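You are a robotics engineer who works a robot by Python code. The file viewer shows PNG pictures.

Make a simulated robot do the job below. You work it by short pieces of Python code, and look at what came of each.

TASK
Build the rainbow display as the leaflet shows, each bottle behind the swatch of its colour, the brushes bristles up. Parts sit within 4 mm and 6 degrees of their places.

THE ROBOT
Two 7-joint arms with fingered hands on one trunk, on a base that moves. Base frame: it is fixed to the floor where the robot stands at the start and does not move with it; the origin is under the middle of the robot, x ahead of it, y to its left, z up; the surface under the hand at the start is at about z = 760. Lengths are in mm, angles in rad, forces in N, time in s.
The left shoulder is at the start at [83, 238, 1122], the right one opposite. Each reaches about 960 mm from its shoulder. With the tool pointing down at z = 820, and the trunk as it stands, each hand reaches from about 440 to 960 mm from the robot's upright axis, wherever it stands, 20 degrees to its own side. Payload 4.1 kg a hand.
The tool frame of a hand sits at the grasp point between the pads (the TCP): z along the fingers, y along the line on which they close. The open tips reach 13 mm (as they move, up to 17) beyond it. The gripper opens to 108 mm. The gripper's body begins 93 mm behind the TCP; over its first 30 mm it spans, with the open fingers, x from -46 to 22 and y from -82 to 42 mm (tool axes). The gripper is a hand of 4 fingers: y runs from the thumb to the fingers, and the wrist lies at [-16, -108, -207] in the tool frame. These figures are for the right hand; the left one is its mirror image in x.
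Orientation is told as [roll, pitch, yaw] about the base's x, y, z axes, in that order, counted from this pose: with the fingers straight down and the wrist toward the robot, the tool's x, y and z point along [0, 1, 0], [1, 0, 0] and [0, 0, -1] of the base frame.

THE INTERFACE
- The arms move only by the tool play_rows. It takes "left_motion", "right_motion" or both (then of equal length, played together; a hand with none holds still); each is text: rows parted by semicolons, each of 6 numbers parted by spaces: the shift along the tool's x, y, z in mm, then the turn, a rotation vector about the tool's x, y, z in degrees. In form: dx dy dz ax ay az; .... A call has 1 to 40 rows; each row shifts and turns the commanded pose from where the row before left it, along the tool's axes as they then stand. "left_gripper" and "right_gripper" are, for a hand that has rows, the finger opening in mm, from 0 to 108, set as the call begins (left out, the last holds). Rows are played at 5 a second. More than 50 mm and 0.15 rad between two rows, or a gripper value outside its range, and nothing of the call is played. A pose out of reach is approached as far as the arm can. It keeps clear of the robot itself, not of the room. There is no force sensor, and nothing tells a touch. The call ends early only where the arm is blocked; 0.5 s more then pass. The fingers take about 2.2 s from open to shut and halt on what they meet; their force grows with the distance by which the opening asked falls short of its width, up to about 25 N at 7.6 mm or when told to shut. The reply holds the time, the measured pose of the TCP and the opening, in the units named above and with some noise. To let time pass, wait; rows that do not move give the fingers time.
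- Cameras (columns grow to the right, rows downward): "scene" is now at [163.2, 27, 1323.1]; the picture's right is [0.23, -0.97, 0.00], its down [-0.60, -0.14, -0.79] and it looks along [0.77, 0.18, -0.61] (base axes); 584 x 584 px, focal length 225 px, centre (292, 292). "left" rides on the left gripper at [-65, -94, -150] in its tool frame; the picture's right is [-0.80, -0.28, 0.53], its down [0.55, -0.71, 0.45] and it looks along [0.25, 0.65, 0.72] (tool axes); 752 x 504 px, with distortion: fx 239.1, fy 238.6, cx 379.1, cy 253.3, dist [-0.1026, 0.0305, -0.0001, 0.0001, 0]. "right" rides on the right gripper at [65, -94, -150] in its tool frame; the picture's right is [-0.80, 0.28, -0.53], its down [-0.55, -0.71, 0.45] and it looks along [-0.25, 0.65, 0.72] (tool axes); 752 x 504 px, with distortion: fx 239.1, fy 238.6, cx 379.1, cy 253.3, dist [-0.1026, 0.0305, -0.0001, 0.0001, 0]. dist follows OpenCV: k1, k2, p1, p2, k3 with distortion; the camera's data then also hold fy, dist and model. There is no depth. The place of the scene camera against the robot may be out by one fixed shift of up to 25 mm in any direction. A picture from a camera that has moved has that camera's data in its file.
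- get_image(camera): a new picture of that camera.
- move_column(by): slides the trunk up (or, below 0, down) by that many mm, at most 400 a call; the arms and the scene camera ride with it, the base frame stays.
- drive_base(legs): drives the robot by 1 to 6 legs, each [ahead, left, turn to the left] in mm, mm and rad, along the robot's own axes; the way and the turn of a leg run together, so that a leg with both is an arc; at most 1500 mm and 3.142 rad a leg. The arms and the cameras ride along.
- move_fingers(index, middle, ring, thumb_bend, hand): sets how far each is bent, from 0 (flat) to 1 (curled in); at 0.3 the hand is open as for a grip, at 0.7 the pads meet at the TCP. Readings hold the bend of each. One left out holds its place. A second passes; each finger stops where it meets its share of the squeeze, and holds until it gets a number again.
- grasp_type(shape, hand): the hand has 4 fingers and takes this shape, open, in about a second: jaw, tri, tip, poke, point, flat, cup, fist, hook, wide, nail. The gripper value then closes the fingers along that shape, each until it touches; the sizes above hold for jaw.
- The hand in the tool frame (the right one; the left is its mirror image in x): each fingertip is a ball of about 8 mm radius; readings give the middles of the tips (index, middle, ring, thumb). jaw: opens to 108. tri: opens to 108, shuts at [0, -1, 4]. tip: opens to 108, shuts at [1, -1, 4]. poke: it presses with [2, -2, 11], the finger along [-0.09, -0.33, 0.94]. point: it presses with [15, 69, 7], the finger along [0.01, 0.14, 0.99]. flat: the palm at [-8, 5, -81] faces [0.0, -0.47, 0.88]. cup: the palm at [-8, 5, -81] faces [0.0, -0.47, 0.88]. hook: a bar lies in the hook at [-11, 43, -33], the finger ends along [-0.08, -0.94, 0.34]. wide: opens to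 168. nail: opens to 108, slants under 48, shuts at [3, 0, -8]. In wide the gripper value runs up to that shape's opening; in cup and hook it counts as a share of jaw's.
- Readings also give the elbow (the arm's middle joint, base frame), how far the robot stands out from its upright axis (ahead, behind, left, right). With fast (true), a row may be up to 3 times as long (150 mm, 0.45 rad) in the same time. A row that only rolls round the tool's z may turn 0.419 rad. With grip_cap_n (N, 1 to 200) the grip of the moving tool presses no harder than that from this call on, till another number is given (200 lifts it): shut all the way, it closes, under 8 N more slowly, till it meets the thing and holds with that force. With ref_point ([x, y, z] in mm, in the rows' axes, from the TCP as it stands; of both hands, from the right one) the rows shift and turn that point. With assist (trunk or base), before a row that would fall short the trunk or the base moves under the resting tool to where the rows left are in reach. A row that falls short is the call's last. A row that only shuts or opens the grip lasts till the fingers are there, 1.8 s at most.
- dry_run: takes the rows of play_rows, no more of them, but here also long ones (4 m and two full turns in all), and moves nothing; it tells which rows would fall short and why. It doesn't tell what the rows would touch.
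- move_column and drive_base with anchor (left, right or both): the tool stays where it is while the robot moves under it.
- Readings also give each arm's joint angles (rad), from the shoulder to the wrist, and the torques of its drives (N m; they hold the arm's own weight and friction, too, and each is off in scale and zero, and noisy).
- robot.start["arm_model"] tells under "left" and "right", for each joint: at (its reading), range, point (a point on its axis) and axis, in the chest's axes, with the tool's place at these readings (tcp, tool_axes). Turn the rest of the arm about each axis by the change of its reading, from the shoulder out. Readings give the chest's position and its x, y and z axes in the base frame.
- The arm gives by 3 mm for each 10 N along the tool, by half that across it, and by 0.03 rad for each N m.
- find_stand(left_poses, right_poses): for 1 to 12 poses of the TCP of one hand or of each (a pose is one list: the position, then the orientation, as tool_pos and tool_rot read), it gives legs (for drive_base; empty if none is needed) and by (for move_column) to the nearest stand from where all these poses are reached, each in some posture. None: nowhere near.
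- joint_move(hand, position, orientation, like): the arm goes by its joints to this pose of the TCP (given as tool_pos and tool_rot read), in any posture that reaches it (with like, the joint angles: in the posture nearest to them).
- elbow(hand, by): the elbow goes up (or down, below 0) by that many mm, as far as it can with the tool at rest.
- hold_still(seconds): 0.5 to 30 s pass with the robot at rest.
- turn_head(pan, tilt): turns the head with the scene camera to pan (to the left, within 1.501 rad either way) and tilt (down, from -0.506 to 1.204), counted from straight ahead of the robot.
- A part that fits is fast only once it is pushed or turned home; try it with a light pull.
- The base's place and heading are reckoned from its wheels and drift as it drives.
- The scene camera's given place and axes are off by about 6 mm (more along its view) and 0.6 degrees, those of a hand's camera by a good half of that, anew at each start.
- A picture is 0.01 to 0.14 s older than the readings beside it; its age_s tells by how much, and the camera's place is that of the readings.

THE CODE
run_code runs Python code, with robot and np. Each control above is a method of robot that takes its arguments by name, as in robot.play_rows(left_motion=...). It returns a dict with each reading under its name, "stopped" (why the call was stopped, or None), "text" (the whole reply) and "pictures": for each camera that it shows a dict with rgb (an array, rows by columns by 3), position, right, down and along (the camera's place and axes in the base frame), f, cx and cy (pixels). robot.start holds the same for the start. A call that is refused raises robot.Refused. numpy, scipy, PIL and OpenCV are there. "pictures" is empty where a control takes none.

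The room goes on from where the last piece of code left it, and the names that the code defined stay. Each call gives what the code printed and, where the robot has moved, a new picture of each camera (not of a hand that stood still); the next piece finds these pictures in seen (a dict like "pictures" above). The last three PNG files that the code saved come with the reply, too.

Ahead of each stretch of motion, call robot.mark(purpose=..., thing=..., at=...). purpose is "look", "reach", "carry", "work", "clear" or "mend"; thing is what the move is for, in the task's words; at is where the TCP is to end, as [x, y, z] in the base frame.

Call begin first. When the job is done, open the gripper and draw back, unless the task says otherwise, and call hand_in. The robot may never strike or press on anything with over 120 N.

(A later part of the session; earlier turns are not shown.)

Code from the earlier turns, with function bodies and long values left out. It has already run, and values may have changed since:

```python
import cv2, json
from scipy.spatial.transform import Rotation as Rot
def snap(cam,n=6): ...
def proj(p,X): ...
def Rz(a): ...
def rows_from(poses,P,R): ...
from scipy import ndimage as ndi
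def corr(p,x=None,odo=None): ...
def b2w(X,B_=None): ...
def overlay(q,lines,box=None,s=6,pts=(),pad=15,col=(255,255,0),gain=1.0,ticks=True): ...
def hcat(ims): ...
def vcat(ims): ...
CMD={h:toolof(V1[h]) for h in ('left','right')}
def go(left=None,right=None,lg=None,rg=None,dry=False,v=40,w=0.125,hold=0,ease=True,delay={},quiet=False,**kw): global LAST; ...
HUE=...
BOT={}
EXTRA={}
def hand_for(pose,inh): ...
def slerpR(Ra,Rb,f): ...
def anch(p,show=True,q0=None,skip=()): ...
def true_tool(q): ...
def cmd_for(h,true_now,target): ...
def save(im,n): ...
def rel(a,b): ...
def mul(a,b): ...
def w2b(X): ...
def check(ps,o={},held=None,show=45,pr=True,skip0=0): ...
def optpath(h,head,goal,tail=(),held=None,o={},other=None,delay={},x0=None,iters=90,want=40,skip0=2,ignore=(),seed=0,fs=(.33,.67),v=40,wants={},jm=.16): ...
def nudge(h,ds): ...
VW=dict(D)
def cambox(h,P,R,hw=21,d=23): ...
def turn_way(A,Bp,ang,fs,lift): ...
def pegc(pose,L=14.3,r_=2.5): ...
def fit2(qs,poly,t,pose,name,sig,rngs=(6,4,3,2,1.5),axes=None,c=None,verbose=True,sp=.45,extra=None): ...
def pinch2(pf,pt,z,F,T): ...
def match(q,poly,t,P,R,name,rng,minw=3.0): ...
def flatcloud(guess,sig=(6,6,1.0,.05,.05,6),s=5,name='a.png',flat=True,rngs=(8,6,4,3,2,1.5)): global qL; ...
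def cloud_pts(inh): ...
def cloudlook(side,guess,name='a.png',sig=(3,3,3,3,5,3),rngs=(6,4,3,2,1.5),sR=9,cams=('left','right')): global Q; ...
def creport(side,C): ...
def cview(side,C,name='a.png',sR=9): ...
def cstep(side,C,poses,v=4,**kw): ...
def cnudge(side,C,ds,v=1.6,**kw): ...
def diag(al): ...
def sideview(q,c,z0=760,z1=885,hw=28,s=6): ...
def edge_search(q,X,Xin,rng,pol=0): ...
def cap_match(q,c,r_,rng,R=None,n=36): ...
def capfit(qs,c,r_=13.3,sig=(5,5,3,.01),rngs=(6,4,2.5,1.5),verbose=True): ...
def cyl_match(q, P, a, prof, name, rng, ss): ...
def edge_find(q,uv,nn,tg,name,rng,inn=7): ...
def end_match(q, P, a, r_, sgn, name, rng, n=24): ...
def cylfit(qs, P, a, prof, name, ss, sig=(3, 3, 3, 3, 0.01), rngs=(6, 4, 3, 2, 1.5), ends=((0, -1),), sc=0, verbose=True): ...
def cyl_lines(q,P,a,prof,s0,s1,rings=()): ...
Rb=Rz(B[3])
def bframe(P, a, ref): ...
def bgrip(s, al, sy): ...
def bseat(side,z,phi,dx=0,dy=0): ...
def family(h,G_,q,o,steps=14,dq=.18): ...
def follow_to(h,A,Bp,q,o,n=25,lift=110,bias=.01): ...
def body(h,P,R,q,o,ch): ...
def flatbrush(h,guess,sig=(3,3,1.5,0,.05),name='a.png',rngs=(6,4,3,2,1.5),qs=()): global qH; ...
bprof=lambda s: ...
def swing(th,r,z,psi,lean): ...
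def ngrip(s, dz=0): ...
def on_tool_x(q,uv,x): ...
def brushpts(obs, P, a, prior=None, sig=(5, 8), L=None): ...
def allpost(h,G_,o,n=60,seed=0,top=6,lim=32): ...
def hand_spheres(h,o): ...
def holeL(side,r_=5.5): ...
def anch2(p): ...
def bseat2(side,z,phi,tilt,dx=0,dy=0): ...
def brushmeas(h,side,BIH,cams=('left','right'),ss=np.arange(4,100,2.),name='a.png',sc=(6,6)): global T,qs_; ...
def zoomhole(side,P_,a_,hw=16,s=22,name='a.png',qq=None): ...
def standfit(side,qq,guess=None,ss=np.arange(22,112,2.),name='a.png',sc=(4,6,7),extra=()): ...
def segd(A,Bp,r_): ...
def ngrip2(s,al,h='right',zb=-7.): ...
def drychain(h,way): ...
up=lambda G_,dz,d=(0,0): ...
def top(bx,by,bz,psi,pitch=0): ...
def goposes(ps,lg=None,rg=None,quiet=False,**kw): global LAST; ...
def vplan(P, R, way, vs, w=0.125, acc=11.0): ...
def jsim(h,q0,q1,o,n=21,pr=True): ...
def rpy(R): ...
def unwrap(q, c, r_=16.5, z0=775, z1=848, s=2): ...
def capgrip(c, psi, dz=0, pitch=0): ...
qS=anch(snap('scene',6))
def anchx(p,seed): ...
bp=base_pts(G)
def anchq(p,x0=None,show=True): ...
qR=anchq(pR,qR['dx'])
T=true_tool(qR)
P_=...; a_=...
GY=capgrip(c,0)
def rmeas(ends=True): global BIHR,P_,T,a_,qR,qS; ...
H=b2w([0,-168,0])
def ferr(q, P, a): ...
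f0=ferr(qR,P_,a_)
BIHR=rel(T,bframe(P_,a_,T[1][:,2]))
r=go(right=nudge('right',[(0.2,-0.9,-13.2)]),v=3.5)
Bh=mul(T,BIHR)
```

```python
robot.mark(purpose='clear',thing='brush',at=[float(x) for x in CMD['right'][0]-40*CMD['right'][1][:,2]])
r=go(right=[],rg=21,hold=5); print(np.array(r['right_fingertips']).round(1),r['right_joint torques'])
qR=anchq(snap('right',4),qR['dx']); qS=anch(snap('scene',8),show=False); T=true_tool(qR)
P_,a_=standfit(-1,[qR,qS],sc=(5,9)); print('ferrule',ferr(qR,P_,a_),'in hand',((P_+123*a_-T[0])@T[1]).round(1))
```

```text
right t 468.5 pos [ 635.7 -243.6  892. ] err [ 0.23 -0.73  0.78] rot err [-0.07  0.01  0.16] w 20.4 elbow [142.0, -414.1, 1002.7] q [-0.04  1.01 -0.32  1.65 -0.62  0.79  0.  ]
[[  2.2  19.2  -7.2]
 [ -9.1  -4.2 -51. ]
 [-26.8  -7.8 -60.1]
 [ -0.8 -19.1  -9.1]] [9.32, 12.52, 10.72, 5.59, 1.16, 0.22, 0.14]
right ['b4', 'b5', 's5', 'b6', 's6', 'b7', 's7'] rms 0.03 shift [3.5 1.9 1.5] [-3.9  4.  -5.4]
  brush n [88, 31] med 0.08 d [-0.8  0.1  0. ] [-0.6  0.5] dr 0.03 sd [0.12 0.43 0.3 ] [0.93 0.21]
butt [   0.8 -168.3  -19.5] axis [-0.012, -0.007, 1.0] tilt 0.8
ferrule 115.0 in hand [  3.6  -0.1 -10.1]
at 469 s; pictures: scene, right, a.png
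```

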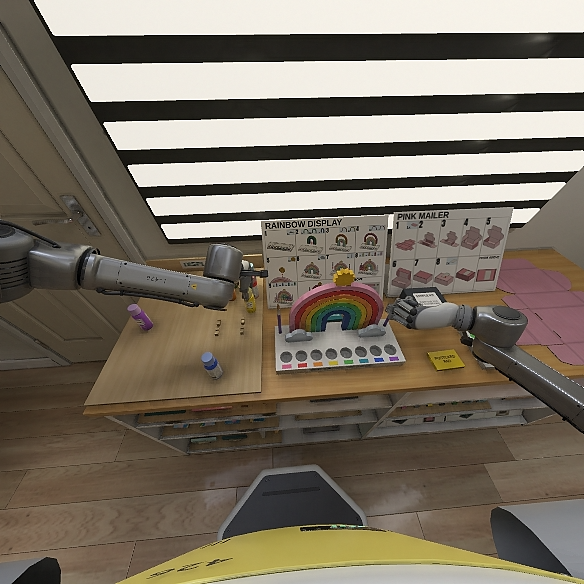

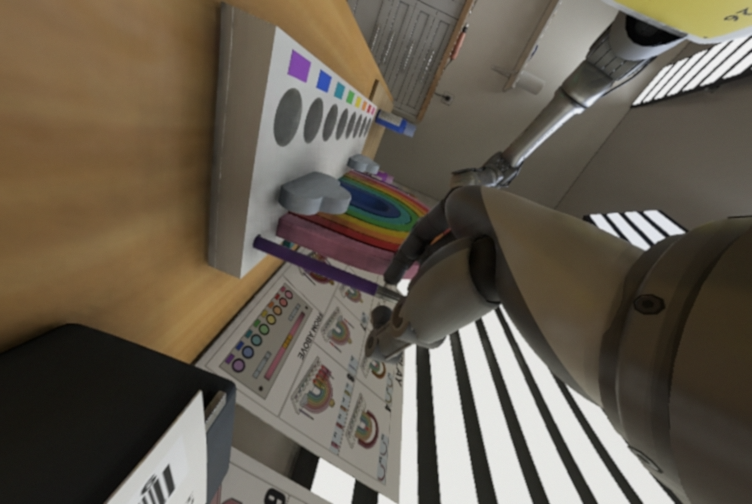

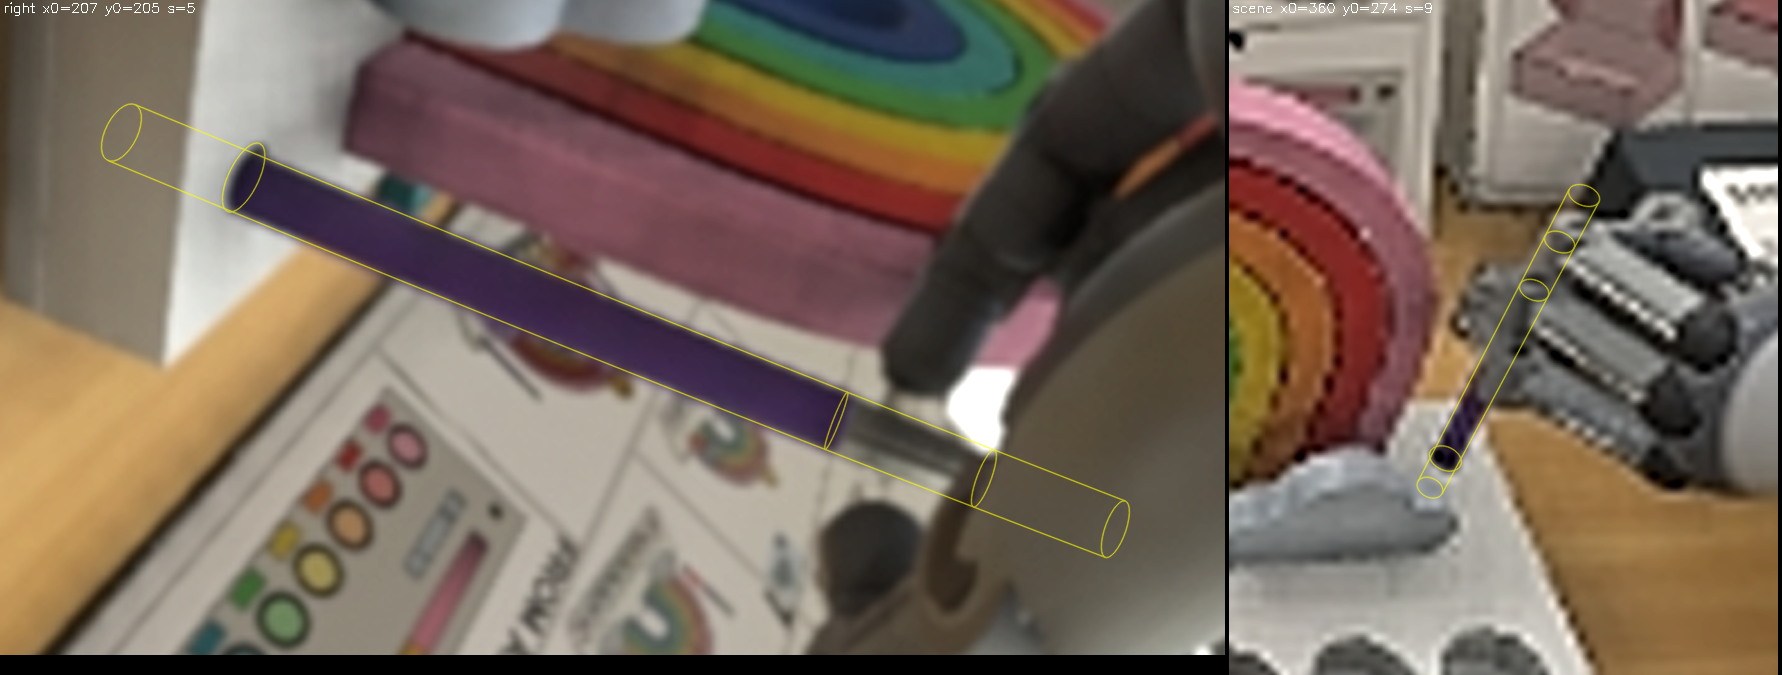

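```python
EXTRA['brushR']=((-4.5,-173,0),(5.5,-163,141))
P,R=CMD['right']; hz=R[:,2]*[1,1,0]; hz/=np.linalg.norm(hz)
GRo=(b2w([-140,-295,190]),Rz(8)@R)
psR=vplan(P,R,[(P-26*hz+[0,0,5],R),(P-70*hz+Rb@[0,-15,28],R),GRo],[9,25,34])
ps={'right':psR,'left':[CMD['left']]*len(psR)}
print([((p_-P)@R).round().tolist() for p_,_ in psR[:6]]); check(ps,{'right':21,'left':40},show=40,skip0=2)
robot.mark(purpose='clear',thing='brush',at=[float(x) for x in GRo[0]])
r=goposes({'right':psR})
robot.mark(purpose='reach',thing='yellow bottle',at=[float(x) for x in GY[0]])
r=go(left=[],lg=0,hold=5,grip_cap_n=15); print(np.array(r['left_fingertips']).round(1))
qR=anchq(snap('right',4),qR['dx']); qS=anch(snap('scene',8),show=False)
P_,a_=standfit(-1,[qR,qS],sc=(5,9))
```

```text
[[1.0, 1.0, -7.0], [2.0, 1.0, -16.0], [2.0, 0.0, -24.0], [2.0, -1.0, -36.0], [-2.0, -7.0, -57.0], [-7.0, -13.0, -80.0]]
12 clear: {'left-red': (12, 2, 1), 'left-yellow': (5, 2, 0), 'right-rainbow': (28, 2, 0), 'right-brushR': (16, 2, 0)} {'left': (0.62, 'j', 4, 'row', 11), 'right': (0.61, 'j', 1, 'row', 11)} {'right': [-0.54, 1.23, 0.14, 1.69, -0.41, 1.23, -0.11], 'left': [1.3, 0.81, -1.68, 1.9, 0.59, -1.12, 1.73]}
right t 471.4 pos [-140.1 -296.2  189.4] err [-0.27 -1.15 -0.6 ] rot err [-0.    0.28 -0.27] w 20.4 elbow [18.9, -437.9, 1110.1] q [-0.56  1.22  0.15  1.7  -0.41  1.23 -0.11]
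left t 473.7 pos [790.2 173.5 867. ] err [ 1.67 -2.1   1.95] rot err [ 0.23 -0.18  0.37] w 21.5 elbow [591.2, 508.8, 1199.0] q [ 1.34  0.81 -1.74  1.91  0.59 -1.11  1.78]
[[ -9.2  16.9   3.6]
 [  8.6  15.9   3.8]
 [ 27.2  -6.1 -70.3]
 [  0.6 -20.1   2.9]]
right ['b2', 'b4', 'b5', 'b6', 'b7', 's7'] rms 0.06 shift [1.4 1.1 2.6] [-2.2  2.9 -2.1]
  brush n [89, 86] med 0.06 d [-1.   0.3 -0. ] [-0. -0.] dr -0.01 sd [0.18 0.29 0.3 ] [0.28 0.19]
butt [   0.8 -168.7  -19.5] axis [-0.0, -0.0, 1.0] tilt 0.0
at 474 s; pictures: scene, right, left, a.png
```

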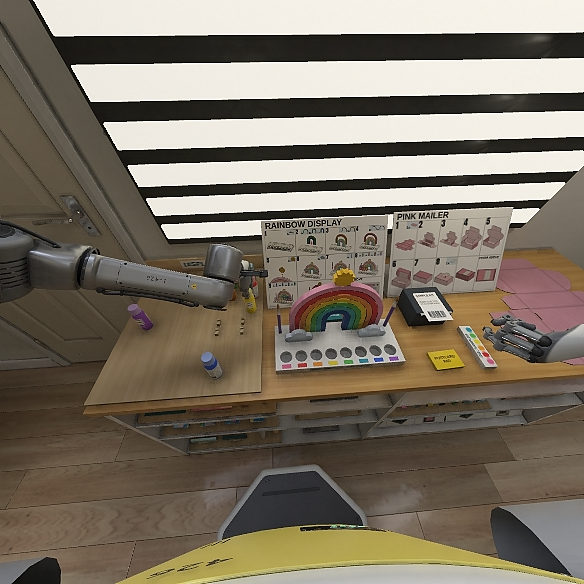

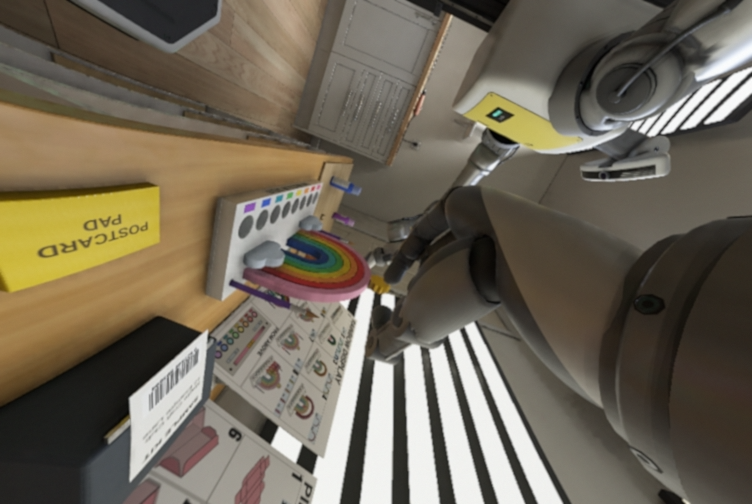

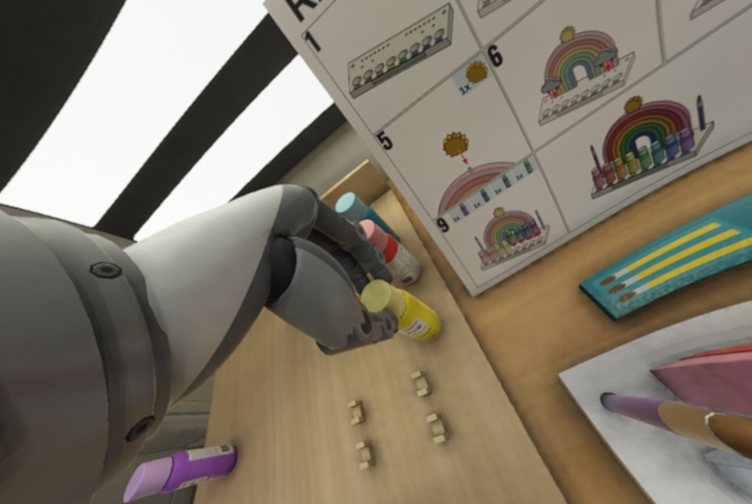

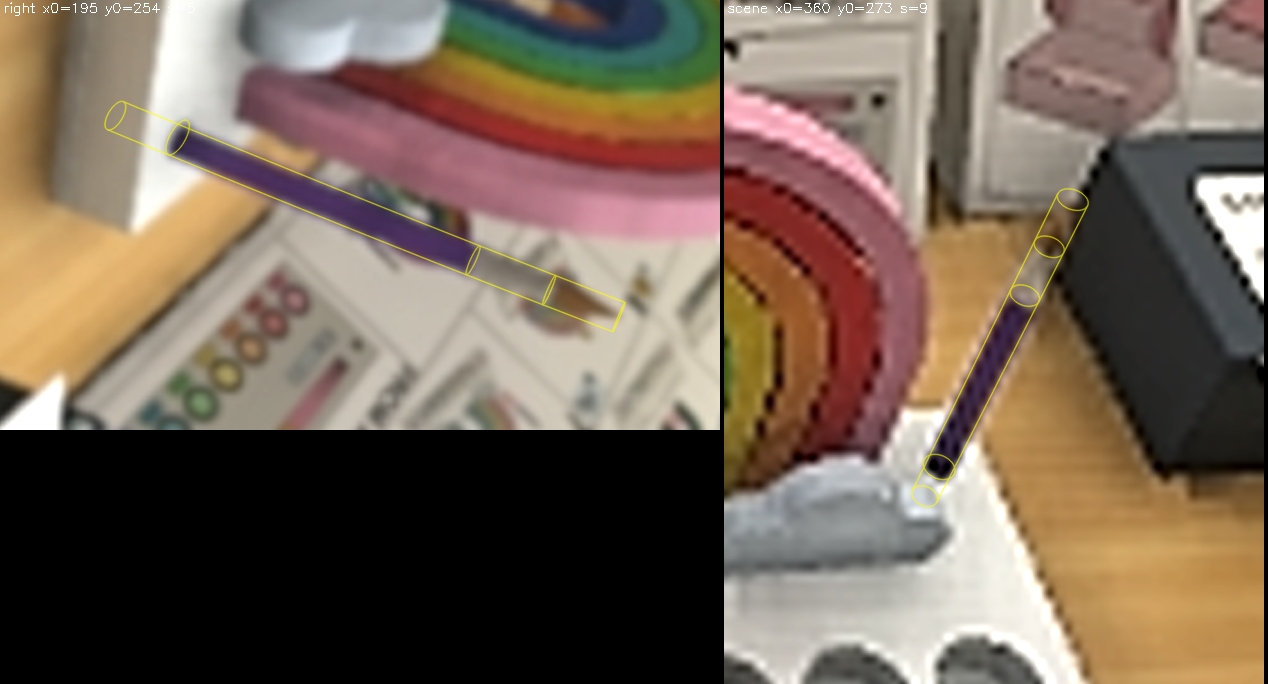

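```python
print(HUE)
qL=corr(snap('left',4)); TL=true_tool(qL)
c=BOT['yellow']; Pb=np.array([c[0],c[1],769.5]); ez=np.array([0,0,1.])
def botlines(q,P,a,rb=16.5):
    return cyl_lines(q,P,a,lambda s:rb+0*s,0,74,(0,74))+cyl_lines(q,P,a,lambda s:13.3+0*s,80,103,(103,))
save(hcat([overlay(qL,botlines(qL,Pb,ez),s=8,pad=15,gain=1.2),overlay(VW['RB'],botlines(VW['RB'],np.array([*BOT['orange'][:2],769.5]),ez),s=7,pad=10,gain=1.2)]),'a.png')
```

```text
{'navy': (222, 16, 0.3), 'teal': (172, 28, 0.2), 'green': (115, 25, 0.3), 'yellow': (46, 11, 0.5), 'orange': (25, 10, 0.52), 'red': (356, 12, 0.5), 'pink': (346, 20, 0.15), 'cloud': (212, 40, 0.04), 'sun': (46, 9, 0.65), 'brush': (275, 28, 0.25)}
at 474 s; pictures: a.png
```

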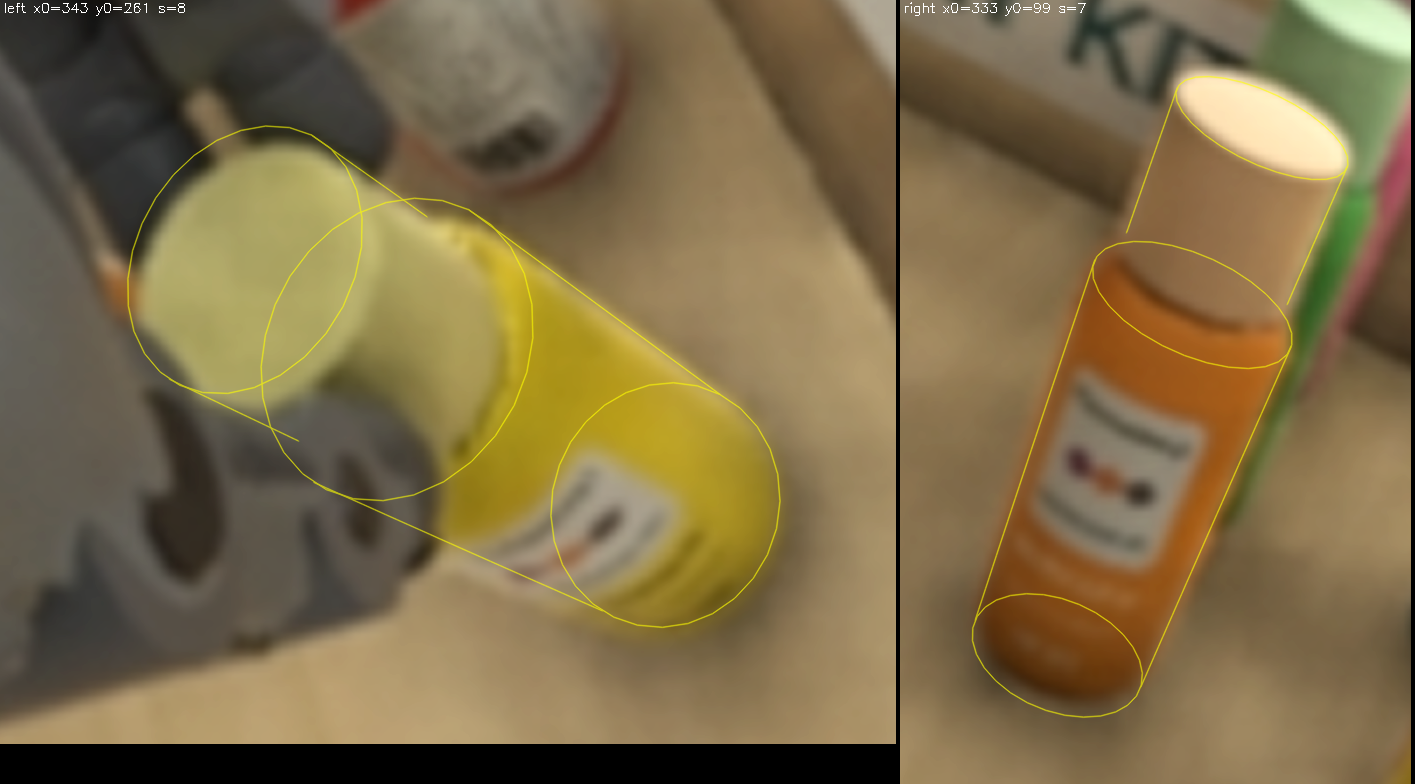

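```python
HB=103.; RBODY=16.5
def edge_any(q,uv,nn,tg,rng):
    im=q['rgb'].astype(np.float32); H,W=im.shape[:2]; ts=np.arange(-rng-3,rng+3.01,.25); S_=(uv[:,None]+nn[:,None]*ts[None,:,None]).astype(np.float32)
    pr=sum(cv2.remap(im,S_[...,0]+(tg[:,0]*o)[:,None].astype(np.float32),S_[...,1]+(tg[:,1]*o)[:,None].astype(np.float32),cv2.INTER_CUBIC) for o in (-.7,0,.7))/3
    g=np.linalg.norm(ndi.gaussian_filter1d(pr,2,axis=1,order=1),axis=2)*4
    ok=(np.abs(ts)<=rng)&(g>np.roll(g,1,1))&(g>=np.roll(g,-1,1))&(g>7); sc=g*ok*np.exp(-(ts/rng)**2*.7); j=np.clip(sc.argmax(1),1,len(ts)-2); ii=np.arange(len(j))
    a_,b_,c_=g[ii,j-1],g[ii,j],g[ii,j+1]; off=ts[j]+.25*np.clip(.5*(a_-c_)/(a_-2*b_+c_-1e-9),-1,1)
    return (sc.max(1)>0)&(uv.min(1)>5)&(uv[:,0]<W-5)&(uv[:,1]<H-5),uv+nn*off[:,None]
def hidden(q,X,others):
    # points whose sight line passes through another bottle
    out=np.zeros(len(X),bool); o=q['position']
    for c in others:
        d=X-o; t=np.clip(((c[:2]-o[:2])@d[:,:2].T)/(d[:,:2]**2).sum(1),0,1); Y=o+t[:,None]*d
        out|=(np.linalg.norm(Y[:,:2]-c[:2],axis=1)<RBODY+2.5)&(Y[:,2]<c[2]+14)&(t<1)
    return out
def bot_match(q,P,a,rng,smin=4,others=(),bottom=True,smax=66):
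    ss=np.arange(smin,smax,2.5); X=P+ss[:,None]*a; v=X-q['position']; e=np.cross(v,a); dist=np.linalg.norm(e,axis=1); e/=dist[:,None]; back=np.cross(a,e); back*=-np.sign((back*v).sum(1))[:,None]
    k_=(RBODY/dist)[:,None]; D_=np.vstack([sg*e*np.sqrt(1-k_**2)+back*k_ for sg in (1,-1)]); S=np.r_[ss,ss]; Rr=np.full(len(S),RBODY); TG=np.tile(a,(len(S),1))
    if bottom:
        th=np.radians(np.arange(-70,71,7.)); Db=np.cos(th)[:,None]*back[0]+np.sin(th)[:,None]*e[0]; D_=np.vstack([D_,Db]); S=np.r_[S,np.full(len(th),1.2)]; Rr=np.r_[Rr,np.full(len(th),RBODY-.3)]; TG=np.vstack([TG,np.cross(a,Db)])
    Xs=P+S[:,None]*a+D_*Rr[:,None]; uv=proj(q,Xs); tg=proj(q,Xs+.5*TG)-uv; tg/=np.linalg.norm(tg,axis=1)[:,None]; nn=np.c_[tg[:,1],-tg[:,0]]
    ok,m=edge_any(q,uv,nn,tg,rng); ok&=~hidden(q,Xs,others)
    return S[ok],D_[ok]*Rr[ok,None],m[ok],nn[ok]
def botfit(qs,P,a,sig=(2,.7,2),rngs=(4,3,2,1.5),others=(),caps=(0,),smin=4,bottom=True,verbose=True,smax=(50,66,66)):
    # P: bottom centre, a: axis; the prior holds at the cap
    a=np.array(a,float); e1=np.cross(a,[0,1.,0]); e1/=np.linalg.norm(e1); e2=np.cross(a,e1); sg=np.r_[sig[0],sig[0],sig[1],np.radians([sig[2]]*2),.3]; x=np.zeros(6)
    def un(x):
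        a2=Rot.from_rotvec(x[3]*e1+x[4]*e2).as_matrix()@a; return P+92*a+x[0]*e1+x[1]*e2+x[2]*a-92*a2,a2
    for rng in rngs:
        p_,a_=un(x); M=[]
        for i,q in enumerate(qs):
            S,D_,m,nn=bot_match(q,p_,a_,rng if q['cam']!='scene' else min(rng,1.5),smin,others,bottom,smax[i]); k=np.ones(len(S))/RBODY
            if i in caps:
                R_=bframe(p_,a_,[1,0,0])[1]; Dc,mc,nc=cap_match(q,p_+HB*a_,13.3,rng,R_); S=np.r_[S,np.full(len(mc),HB)]; D_=np.vstack([D_,13.3*Dc]); m=np.vstack([m,mc]); nn=np.vstack([nn,nc]); k=np.r_[k,np.zeros(len(mc))]
            M.append((S,D_,m,nn,k))
        def res(x):
            p,a2=un(x); return np.concatenate([((proj(q,p+S[:,None]*a2+D_*(1+k*x[5])[:,None])-m)*nn).sum(1) if len(S) else np.zeros(0) for q,(S,D_,m,nn,k) in zip(qs,M)])
        for it in range(4):
            r0=res(x); J=np.array([(res(x+np.eye(6)[i]*1e-4)-r0)/1e-4 for i in range(6)]).T; w=1/(1+(r0/max(.35,rng/4))**2)/.6**2
            H=J.T@(J*w[:,None])+np.diag(1/sg**2); x=x-np.linalg.solve(H,J.T@(w*r0)+x/sg**2)
    botfit.M=M; p,a2=un(x)
    if verbose: print('  n',[len(m[0]) for m in M],'med %.2f'%np.median(np.abs(r0)),'bottom',w2b(p).round(1),'axis',(Rb.T@a2).round(3).tolist(),'dr %.2f'%x[5],'d',x[:3].round(1))
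    return p,a2
def botview(qs,P,a,extra=(),sc=(7,9,12),name='a.png',pad=14):
    ims=[]
    for q,s,M in zip(qs,sc,botfit.M):
        L=botlines(q,P,a)+list(extra); uv=np.vstack([proj(q,l) for l in L]); H,W=q['rgb'].shape[:2]
        box=(int(max(0,uv[:,0].min()-pad)),int(max(0,uv[:,1].min()-pad)),int(min(W,uv[:,0].max()+pad)),int(min(H,uv[:,1].max()+pad)))
        im=np.ascontiguousarray(overlay(q,L,box=box,s=s,gain=1.15))
        for p_ in M[2]: cv2.circle(im,tuple(int(v) for v in np.round((p_-box[:2])*s)),2,(255,0,0),-1)
        ims.append(im)
    save(hcat(ims),name)
P0=TL[0]+TL[1]@np.array([0,-.5,0]); P0[2]=769.5
P_,a_=botfit([qL],P0,ez,sig=(2,.3,1.5)); botview([qL],P_,a_,sc=(9,))
IH=rel(TL,bframe(P_,a_,-Rb[:,0])); print('in hand',IH[0].round(1),IH[1][:,2].round(3))
HOLE={k:b2w([-86,(3.5-i)*44,0]) for i,k in enumerate(['pink','red','orange','yellow','green','teal','blue','purple'])}
print(w2b(HOLE['yellow']),bp['b3'])
```

```text
n [83] med 0.21 bottom [112.8 265.8 -19.7] axis [-0.018, -0.006, 1.0] dr -0.02 d [-0.3  0.5 -0.1]
in hand [-0.4  1.5 96.1] [-0.   -0.02 -1.  ]
[-86.  22.   0.] [-86.  22.   0.]
at 474 s; pictures: a.png
```

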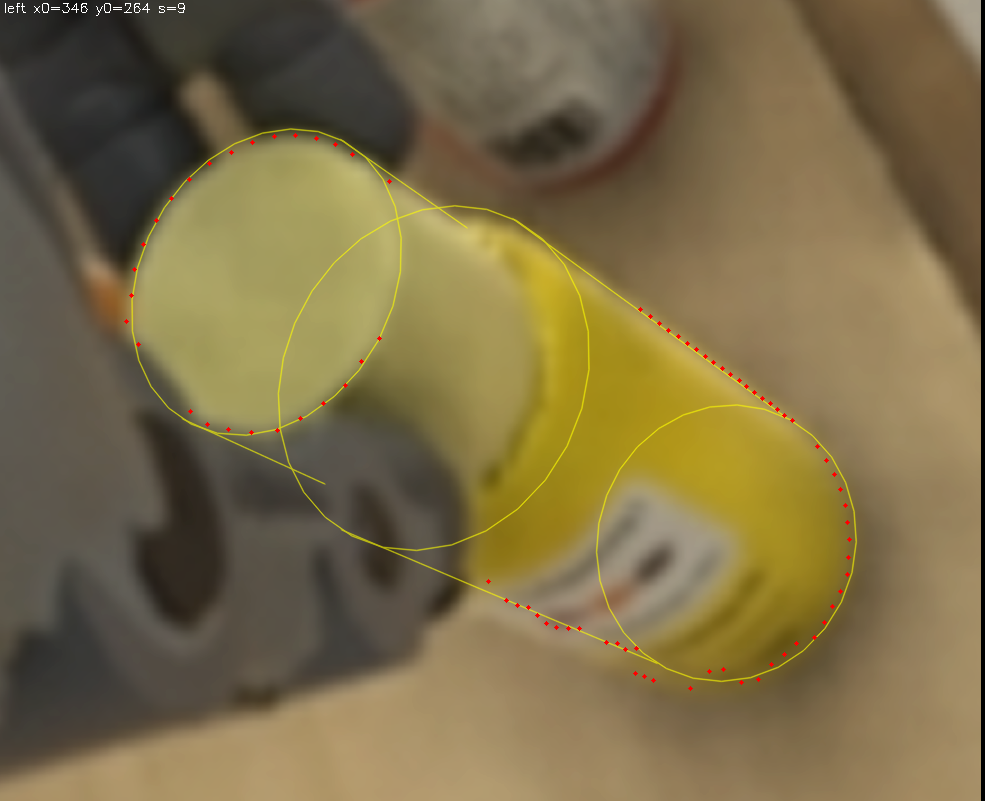

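```python
def bottle_at(k,z,yaw=0,dx=0,dy=0): return bframe(HOLE[k]+Rb@[dx,dy,z],ez,Rz(yaw)@-Rb[:,0])
def heldpts(IH):
    return ('left',np.array([IH[0]+s*IH[1][:,2]+16.5*(np.cos(t)*IH[1][:,0]+np.sin(t)*IH[1][:,1]) for s in (0,25,50,75) for t in np.arange(0,6.28,.785)]))
def unwrap2(q,F,s=3,t0=-120,t1=140,sx=3):
    th=np.radians(np.arange(t0,t1,1/sx)); zz=np.arange(72,2,-1/s); n=np.cos(th)[:,None]*F[1][:,0]+np.sin(th)[:,None]*F[1][:,1]
    X=F[0]+RBODY*n[None]+zz[:,None,None]*F[1][:,2]; uv=proj(q,X.reshape(-1,3)).reshape(len(zz),len(th),2).astype(np.float32)
    im=cv2.remap(q['rgb'],uv[...,0],uv[...,1],cv2.INTER_CUBIC); v=q['position']-X; vis=(v*n[None]).sum(2)/np.linalg.norm(v[...,:2],axis=2)>.1
    im=np.ascontiguousarray(np.clip(im*1.3*vis[...,None],0,255).astype(np.uint8))
    for d in range(t0,t1,10):
        x=int((d-t0)*sx); cv2.line(im,(x,0),(x,8 if d%30 else 16),(0,255,255),1)
        if d%30==0: cv2.putText(im,str(d),(x+2,24),0,.4,(255,255,255),1)
    cv2.line(im,(int(-t0*sx),0),(int(-t0*sx),im.shape[0]),(0,255,255),1); return im
save(vcat([unwrap2(qL,mul(TL,IH)),unwrap2(VW['RB'],bframe([*BOT['orange'][:2],769.5],ez,-Rb[:,0])),unwrap2(VW['RB'],bframe([*BOT['yellow'][:2],769.5],ez,-Rb[:,0]))]),'a.png')
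cur='yellow'; BOT.pop(cur)
Gh=cmd_for('left',TL,hand_for(bottle_at(cur,8),IH))
a,b,x=optpath('left',[up(CMD['left'],36)],up(Gh,32,(-6,10)),tail=[Gh],held=heldpts(IH),o={'left':24},x0=[-70,55,25,0,-70,50,25,0],iters=70,want=32,skip0=2,wants={'held-base':8,'held-table':15,'left-rainbow':25},jm=.15)
```

```text
x [-58.0, 43.0, -19.0, -4.0, -58.0, 60.0, -31.0, 24.0] cost 64.3
14 clear: {'left-rainbow': (30, 13, 2), 'left-sun': (39, 13, 20), 'left-brushL': (17, 6, 2), 'held-table': (20, 7, 6), 'held-base': (1, 7, 6), 'held-cloudL': (33, 6, 3), 'held-cloudtopL': (37, 8, 12), 'held-brushL': (36, 5, 3)} {'left': (0.15, 'j', 4, 'row', 7)} {'left': [1.41, 0.24, -1.64, 2.06, 0.72, -1.69, 2.18]}
14 rows: every row is in reach
at 474 s; pictures: scene, a.png
```

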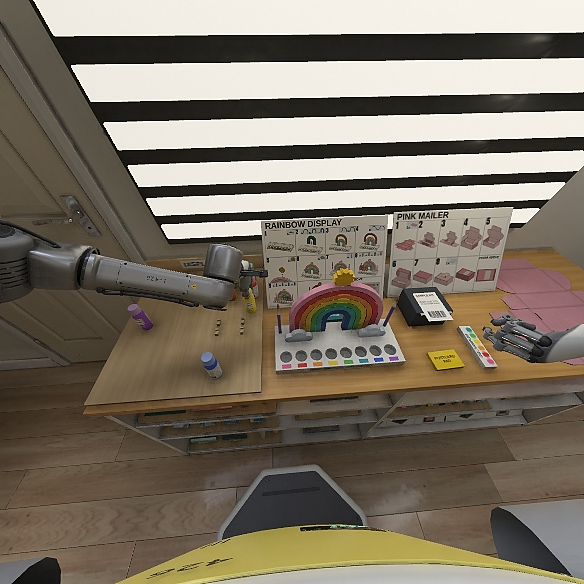

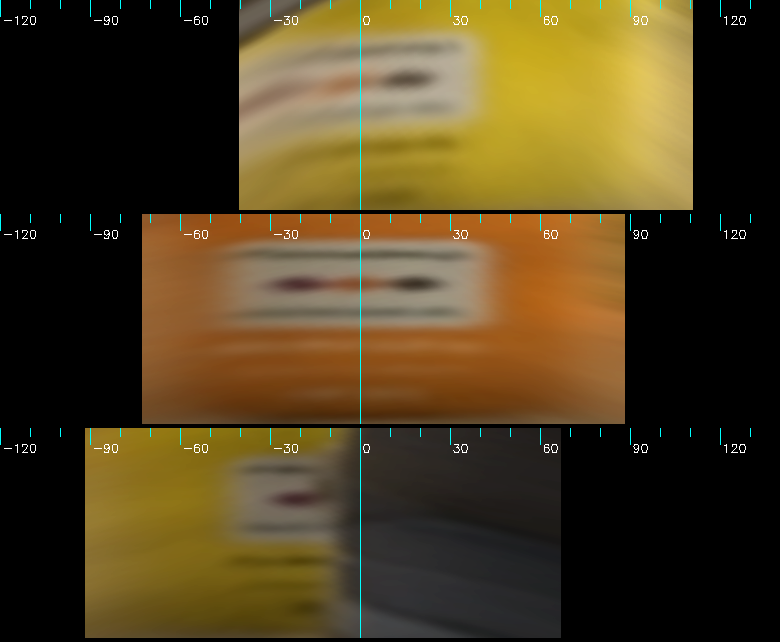

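```python
def via(pts,R0_,R1_): return [(b2w(p[:3]),slerpR(R0_,R1_,p[3])) for p in pts]
way=[up(CMD['left'],45,(-3,0))]+via([(30,266,160,.3),(-62,212,165,.6),(-90,100,150,.9)],CMD['left'][1],Gh[1])+[up(Gh,18,(0,6)),Gh]
ps={'left':vplan(*CMD['left'],way,[24,38,38,38,28,10])}
check(ps,{'left':24},heldpts(IH),show=50,skip0=1); print(robot.dry_run(left_motion=rows_from(ps['left'],*CMD['left']))['text'][:100])
```

```text
18 clear: {'left-red': (32, 1, 0), 'left-rainbow': (30, 17, 2), 'left-sun': (36, 14, 3), 'left-brushL': (45, 8, 0), 'held-red': (36, 1, 4), 'held-table': (25, 1, 0), 'held-base': (7, 17, 5), 'held-leaflet': (42, 1, 2), 'held-cloudL': (38, 12, 4), 'held-cloudtopL': (35, 10, 4)} {'left': (0.05, 'j', 4, 'row', 8)} {'left': [1.47, 0.24, -1.69, 2.07, 0.75, -1.64, 2.23]}
every row is in reach
left fingertips at the last pose, as now bent (base frame): [[582.0, -56.0, 88
at 474 s; pictures: scene
```

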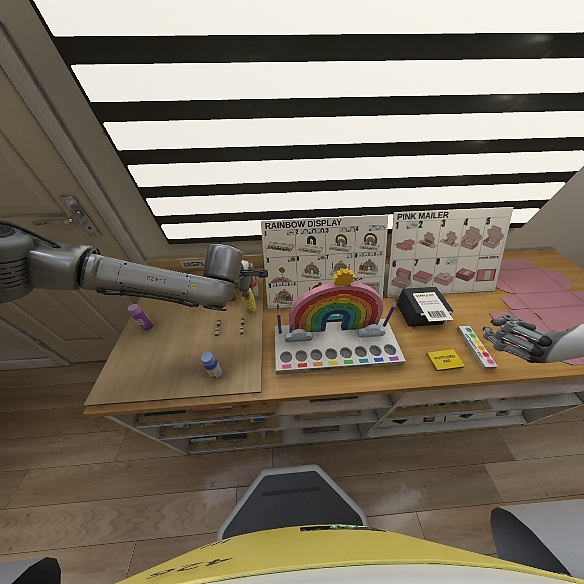

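```python
way=[up(CMD['left'],45,(-3,0))]+via([(35,262,162,.3),(-54,205,168,.6),(-88,100,152,.9)],CMD['left'][1],Gh[1])+[up(Gh,18,(0,6)),Gh]
ps={'left':vplan(*CMD['left'],way,[24,38,38,38,28,10])}
check(ps,{'left':24},heldpts(IH),show=40,skip0=1)
robot.mark(purpose='carry',thing='yellow bottle',at=[float(x) for x in hand_for(bottle_at(cur,-18),IH)[0]])
r=goposes(ps); print(np.array(r['left_fingertips']).round(1))
PLACED={}
def ring(k): th=np.linspace(0,2*np.pi,50); return [HOLE[k]+17.5*np.c_[np.cos(th),np.sin(th),0*th]]
def bmeas(k,sig=(1.5,.7,2),bottom=True,smin=4,useR=True):
    global qL,qR,TL,P_,a_
    qL=anchq(snap('left',4),qL.get('dx')); pr=snap('right',4); qR=dict(qR); qR['rgb']=pr['rgb']; TL=true_tool(qL); F=mul(TL,IH); print('  carried',w2b(F[0]).round(1))
    qq=[qL,qR] if useR else [qL]
    P_,a_=botfit(qq,F[0],F[1][:,2],sig=sig,others=list(PLACED.values()),bottom=bottom,smin=smin); botview(qq,P_,a_,extra=ring(k)); print('  off',(Rb.T@(P_-HOLE[k])).round(1))
bmeas(cur)
```

```text
17 clear: {'left-red': (33, 1, 0), 'left-rainbow': (30, 16, 2), 'left-sun': (36, 13, 3), 'left-brushL': (38, 7, 0), 'held-red': (36, 1, 4), 'held-table': (27, 16, 5), 'held-base': (7, 16, 5), 'held-cloudL': (38, 12, 4), 'held-cloudtopL': (32, 9, 4)} {'left': (0.08, 'j', 4, 'row', 7)} {'left': [1.47, 0.24, -1.69, 2.07, 0.75, -1.63, 2.23]}
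left t 477.6 pos [-83.   22.7 102.4] err [ 2.2 -1.9 -1.2] rot err [-0.08  0.14  0.14] w 20.4 elbow [606.6, 287.4, 1182.8] q [ 1.48  0.24 -1.7   2.06  0.75 -1.63  2.25]
[[ -8.9  15.9   3.9]
 [ 10.   15.4   3.9]
 [ 28.4  -3.7 -70.6]
 [  0.6 -20.1   2.9]]
left ['b0', 's0', 's1', 's2', 's3', 'b4', 's4', 'b5', 's5', 'b6', 's6', 'b7', 's7'] rms 0.05 shift [-0.5 -1.   0.6] [ 0.9 -3.4 -0.8]
  carried [-83.4  20.6   6.7]
  n [86, 62] med 0.27 bottom [-85.9  21.4   7.3] axis [0.016, -0.004, 1.0] dr -0.25 d [1.  0.1 0.6]
  off [ 0.1 -0.6  7.3]
at 478 s; pictures: scene, left, a.png
```

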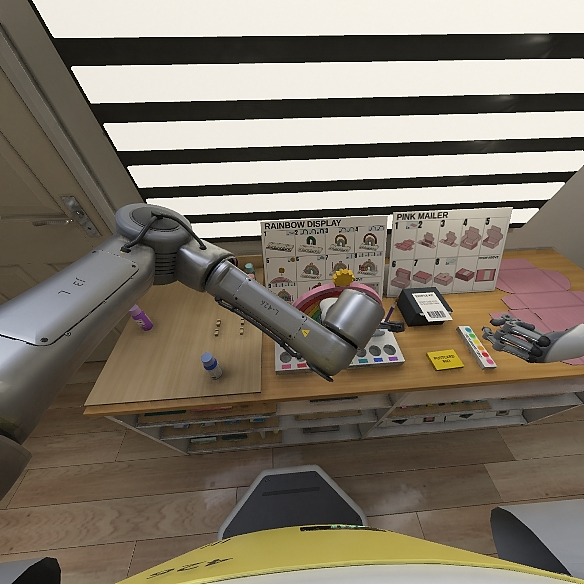

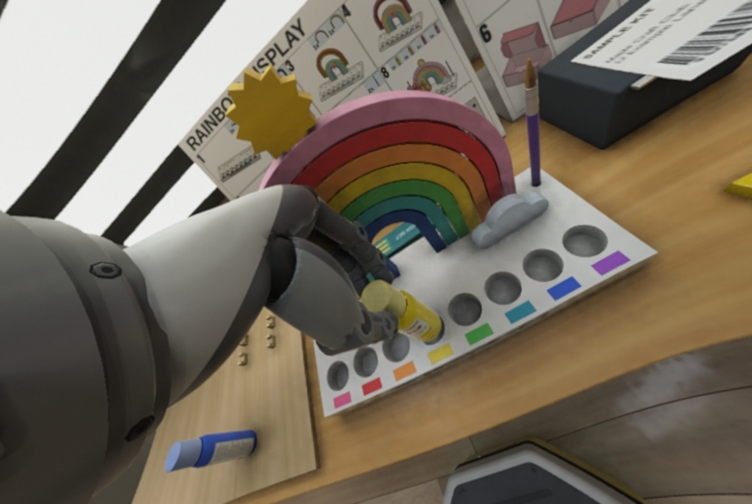

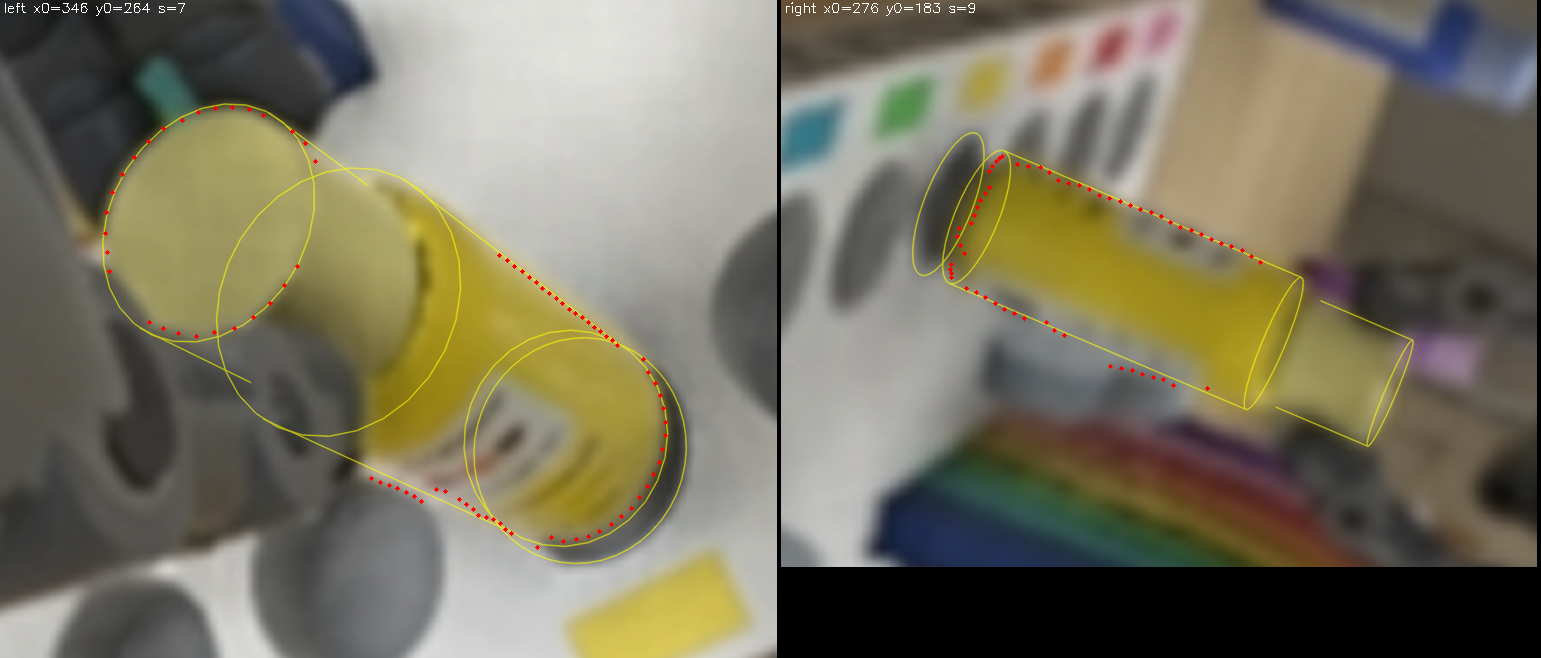

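```python
IH=rel(TL,bframe(P_,a_,mul(TL,IH)[1][:,0])); tq0=np.array(r['left_joint torques'])
r=go(left=nudge('left',[(-.3,.5,-4),(-.4,.6,-11.3)]),v=4); print(np.array(r['left_fingertips']).round(1),(np.array(r['left_joint torques'])-tq0).round(1))
bmeas(cur,sig=(1,1,1),bottom=False,smin=10)
```

```text
left t 479.1 pos [564.5 -44.3 882.1] err [ 0.22 -1.84  0.6 ] rot err [-0.04 -0.04  0.26] w 20.4 elbow [605.6, 287.0, 1176.1] q [ 1.47  0.23 -1.72  2.05  0.73 -1.62  2.25]
[[ -8.9  15.9   3.9]
 [ 10.   15.4   3.9]
 [ 28.4  -3.7 -70.6]
 [  0.6 -20.1   2.9]] [ 0.7 -1.1 -0.1  0.1  0.1 -0.  -0.1]
left ['b0', 's0', 's1', 's2', 'b4', 's4', 'b5', 's5', 'b6', 's6', 'b7', 's7'] rms 0.05 shift [-0.3 -0.8  0.6] [ 1.1 -3.4 -3. ]
  carried [-86.9  22.   -2.5]
  n [56, 33] med 0.22 bottom [-85.6  22.8  -3. ] axis [0.008, -0.01, 1.0] dr -0.25 d [-0.4 -0.2 -0.5]
  off [ 0.4  0.8 -3. ]
at 479 s; pictures: scene, left, a.png
```

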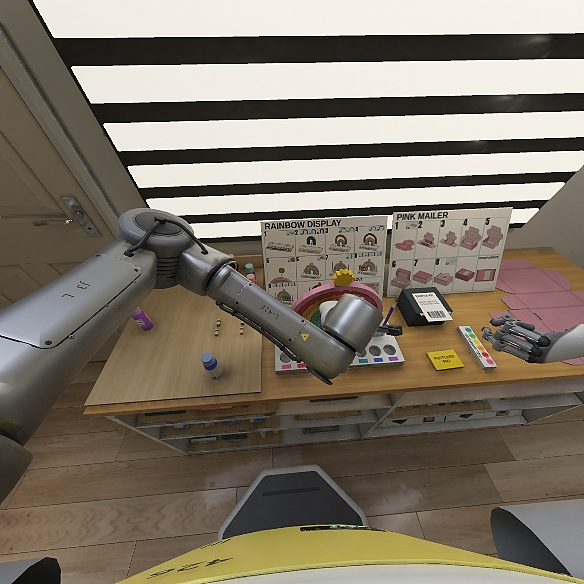

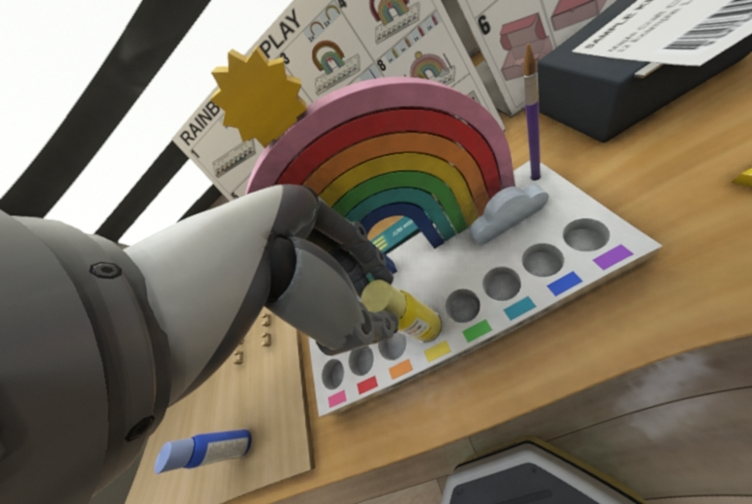

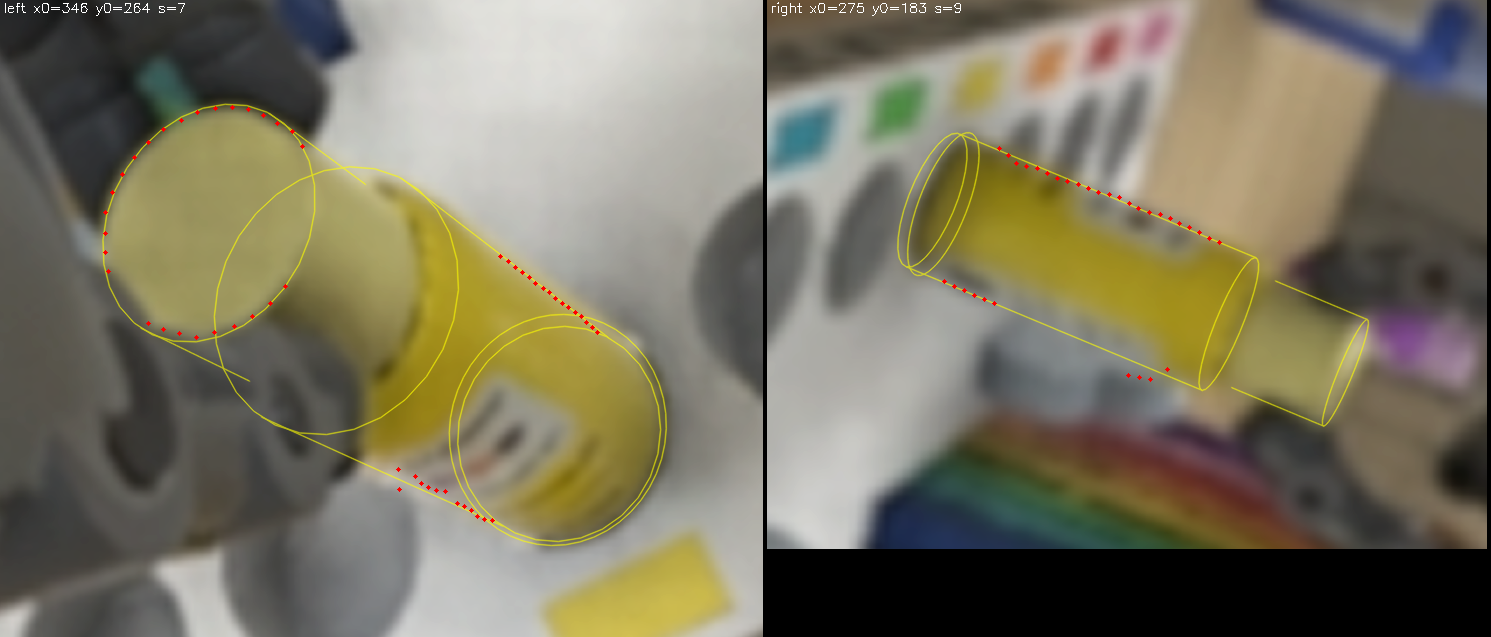

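```python
q=dict(qL); q['rgb']=snap('left',8)['rgb']
ims=[]
for k in ('green','teal'):
    c=proj(q,HOLE[k]).round().astype(int); box=(c[0]-24,c[1]-24,c[0]+24,c[1]+24)
    ims.append(vcat([overlay(q,[ring(k)[0][:1]],box=box,s=10,gain=1.6),overlay(q,[ring(k)[0]-[0,0,d] for d in (0,10,15,20)],box=box,s=10,gain=1.6)]))
save(hcat(ims),'a.png')
```

```text
at 479 s; pictures: a.png
```

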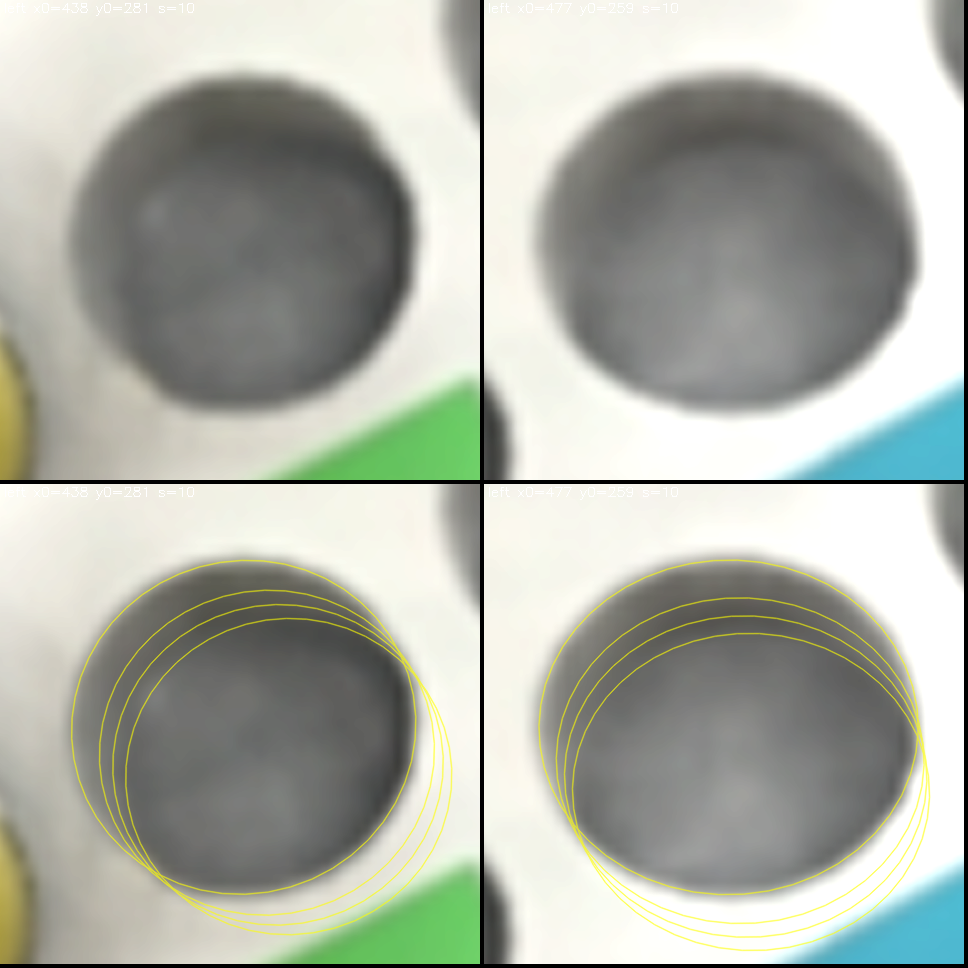

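```python
r=go(left=nudge('left',[(0,0,-15.2)]),v=5); print(np.array(r['left_fingertips']).round(1),(np.array(r['left_joint torques'])-tq0).round(1))
qL=anchq(snap('left',4),qL.get('dx')); TL=true_tool(qL); F=mul(TL,IH); print((Rb.T@(F[0]-HOLE[cur])).round(1))
c=capfit([qL],F[0]+HB*F[1][:,2],sig=(1,1,2,.01)); print(w2b(c))
```

```text
left t 480.8 pos [565.8 -44.1 865.8] err [ 1.52 -1.64 -0.5 ] rot err [-0.04 -0.04  0.26] w 20.6 elbow [605.9, 287.0, 1162.7] q [ 1.44  0.22 -1.74  2.03  0.7  -1.61  2.25]
[[ -8.9  15.9   3.9]
 [  9.4  15.    4.2]
 [ 28.4  -3.7 -70.6]
 [  0.6 -20.1   2.9]] [ 0.7 -1.4 -0.1  0.4  0.1  0.  -0. ]
left ['s0', 's1', 's2', 's4', 'b5', 's5', 'b6', 's6', 'b7', 's7'] rms 0.06 shift [-0.2  0.5 -0.3] [ 1.1 -2.  -2.7]
[ -0.9   0.7 -17.7]
  cap [566.3 -44.3 871.9] r 13.30 n [29] med 0.38 d [ 1.6  0.8 -2.6]
[-83.57  23.32  82.71]
at 481 s; pictures: scene, left
```

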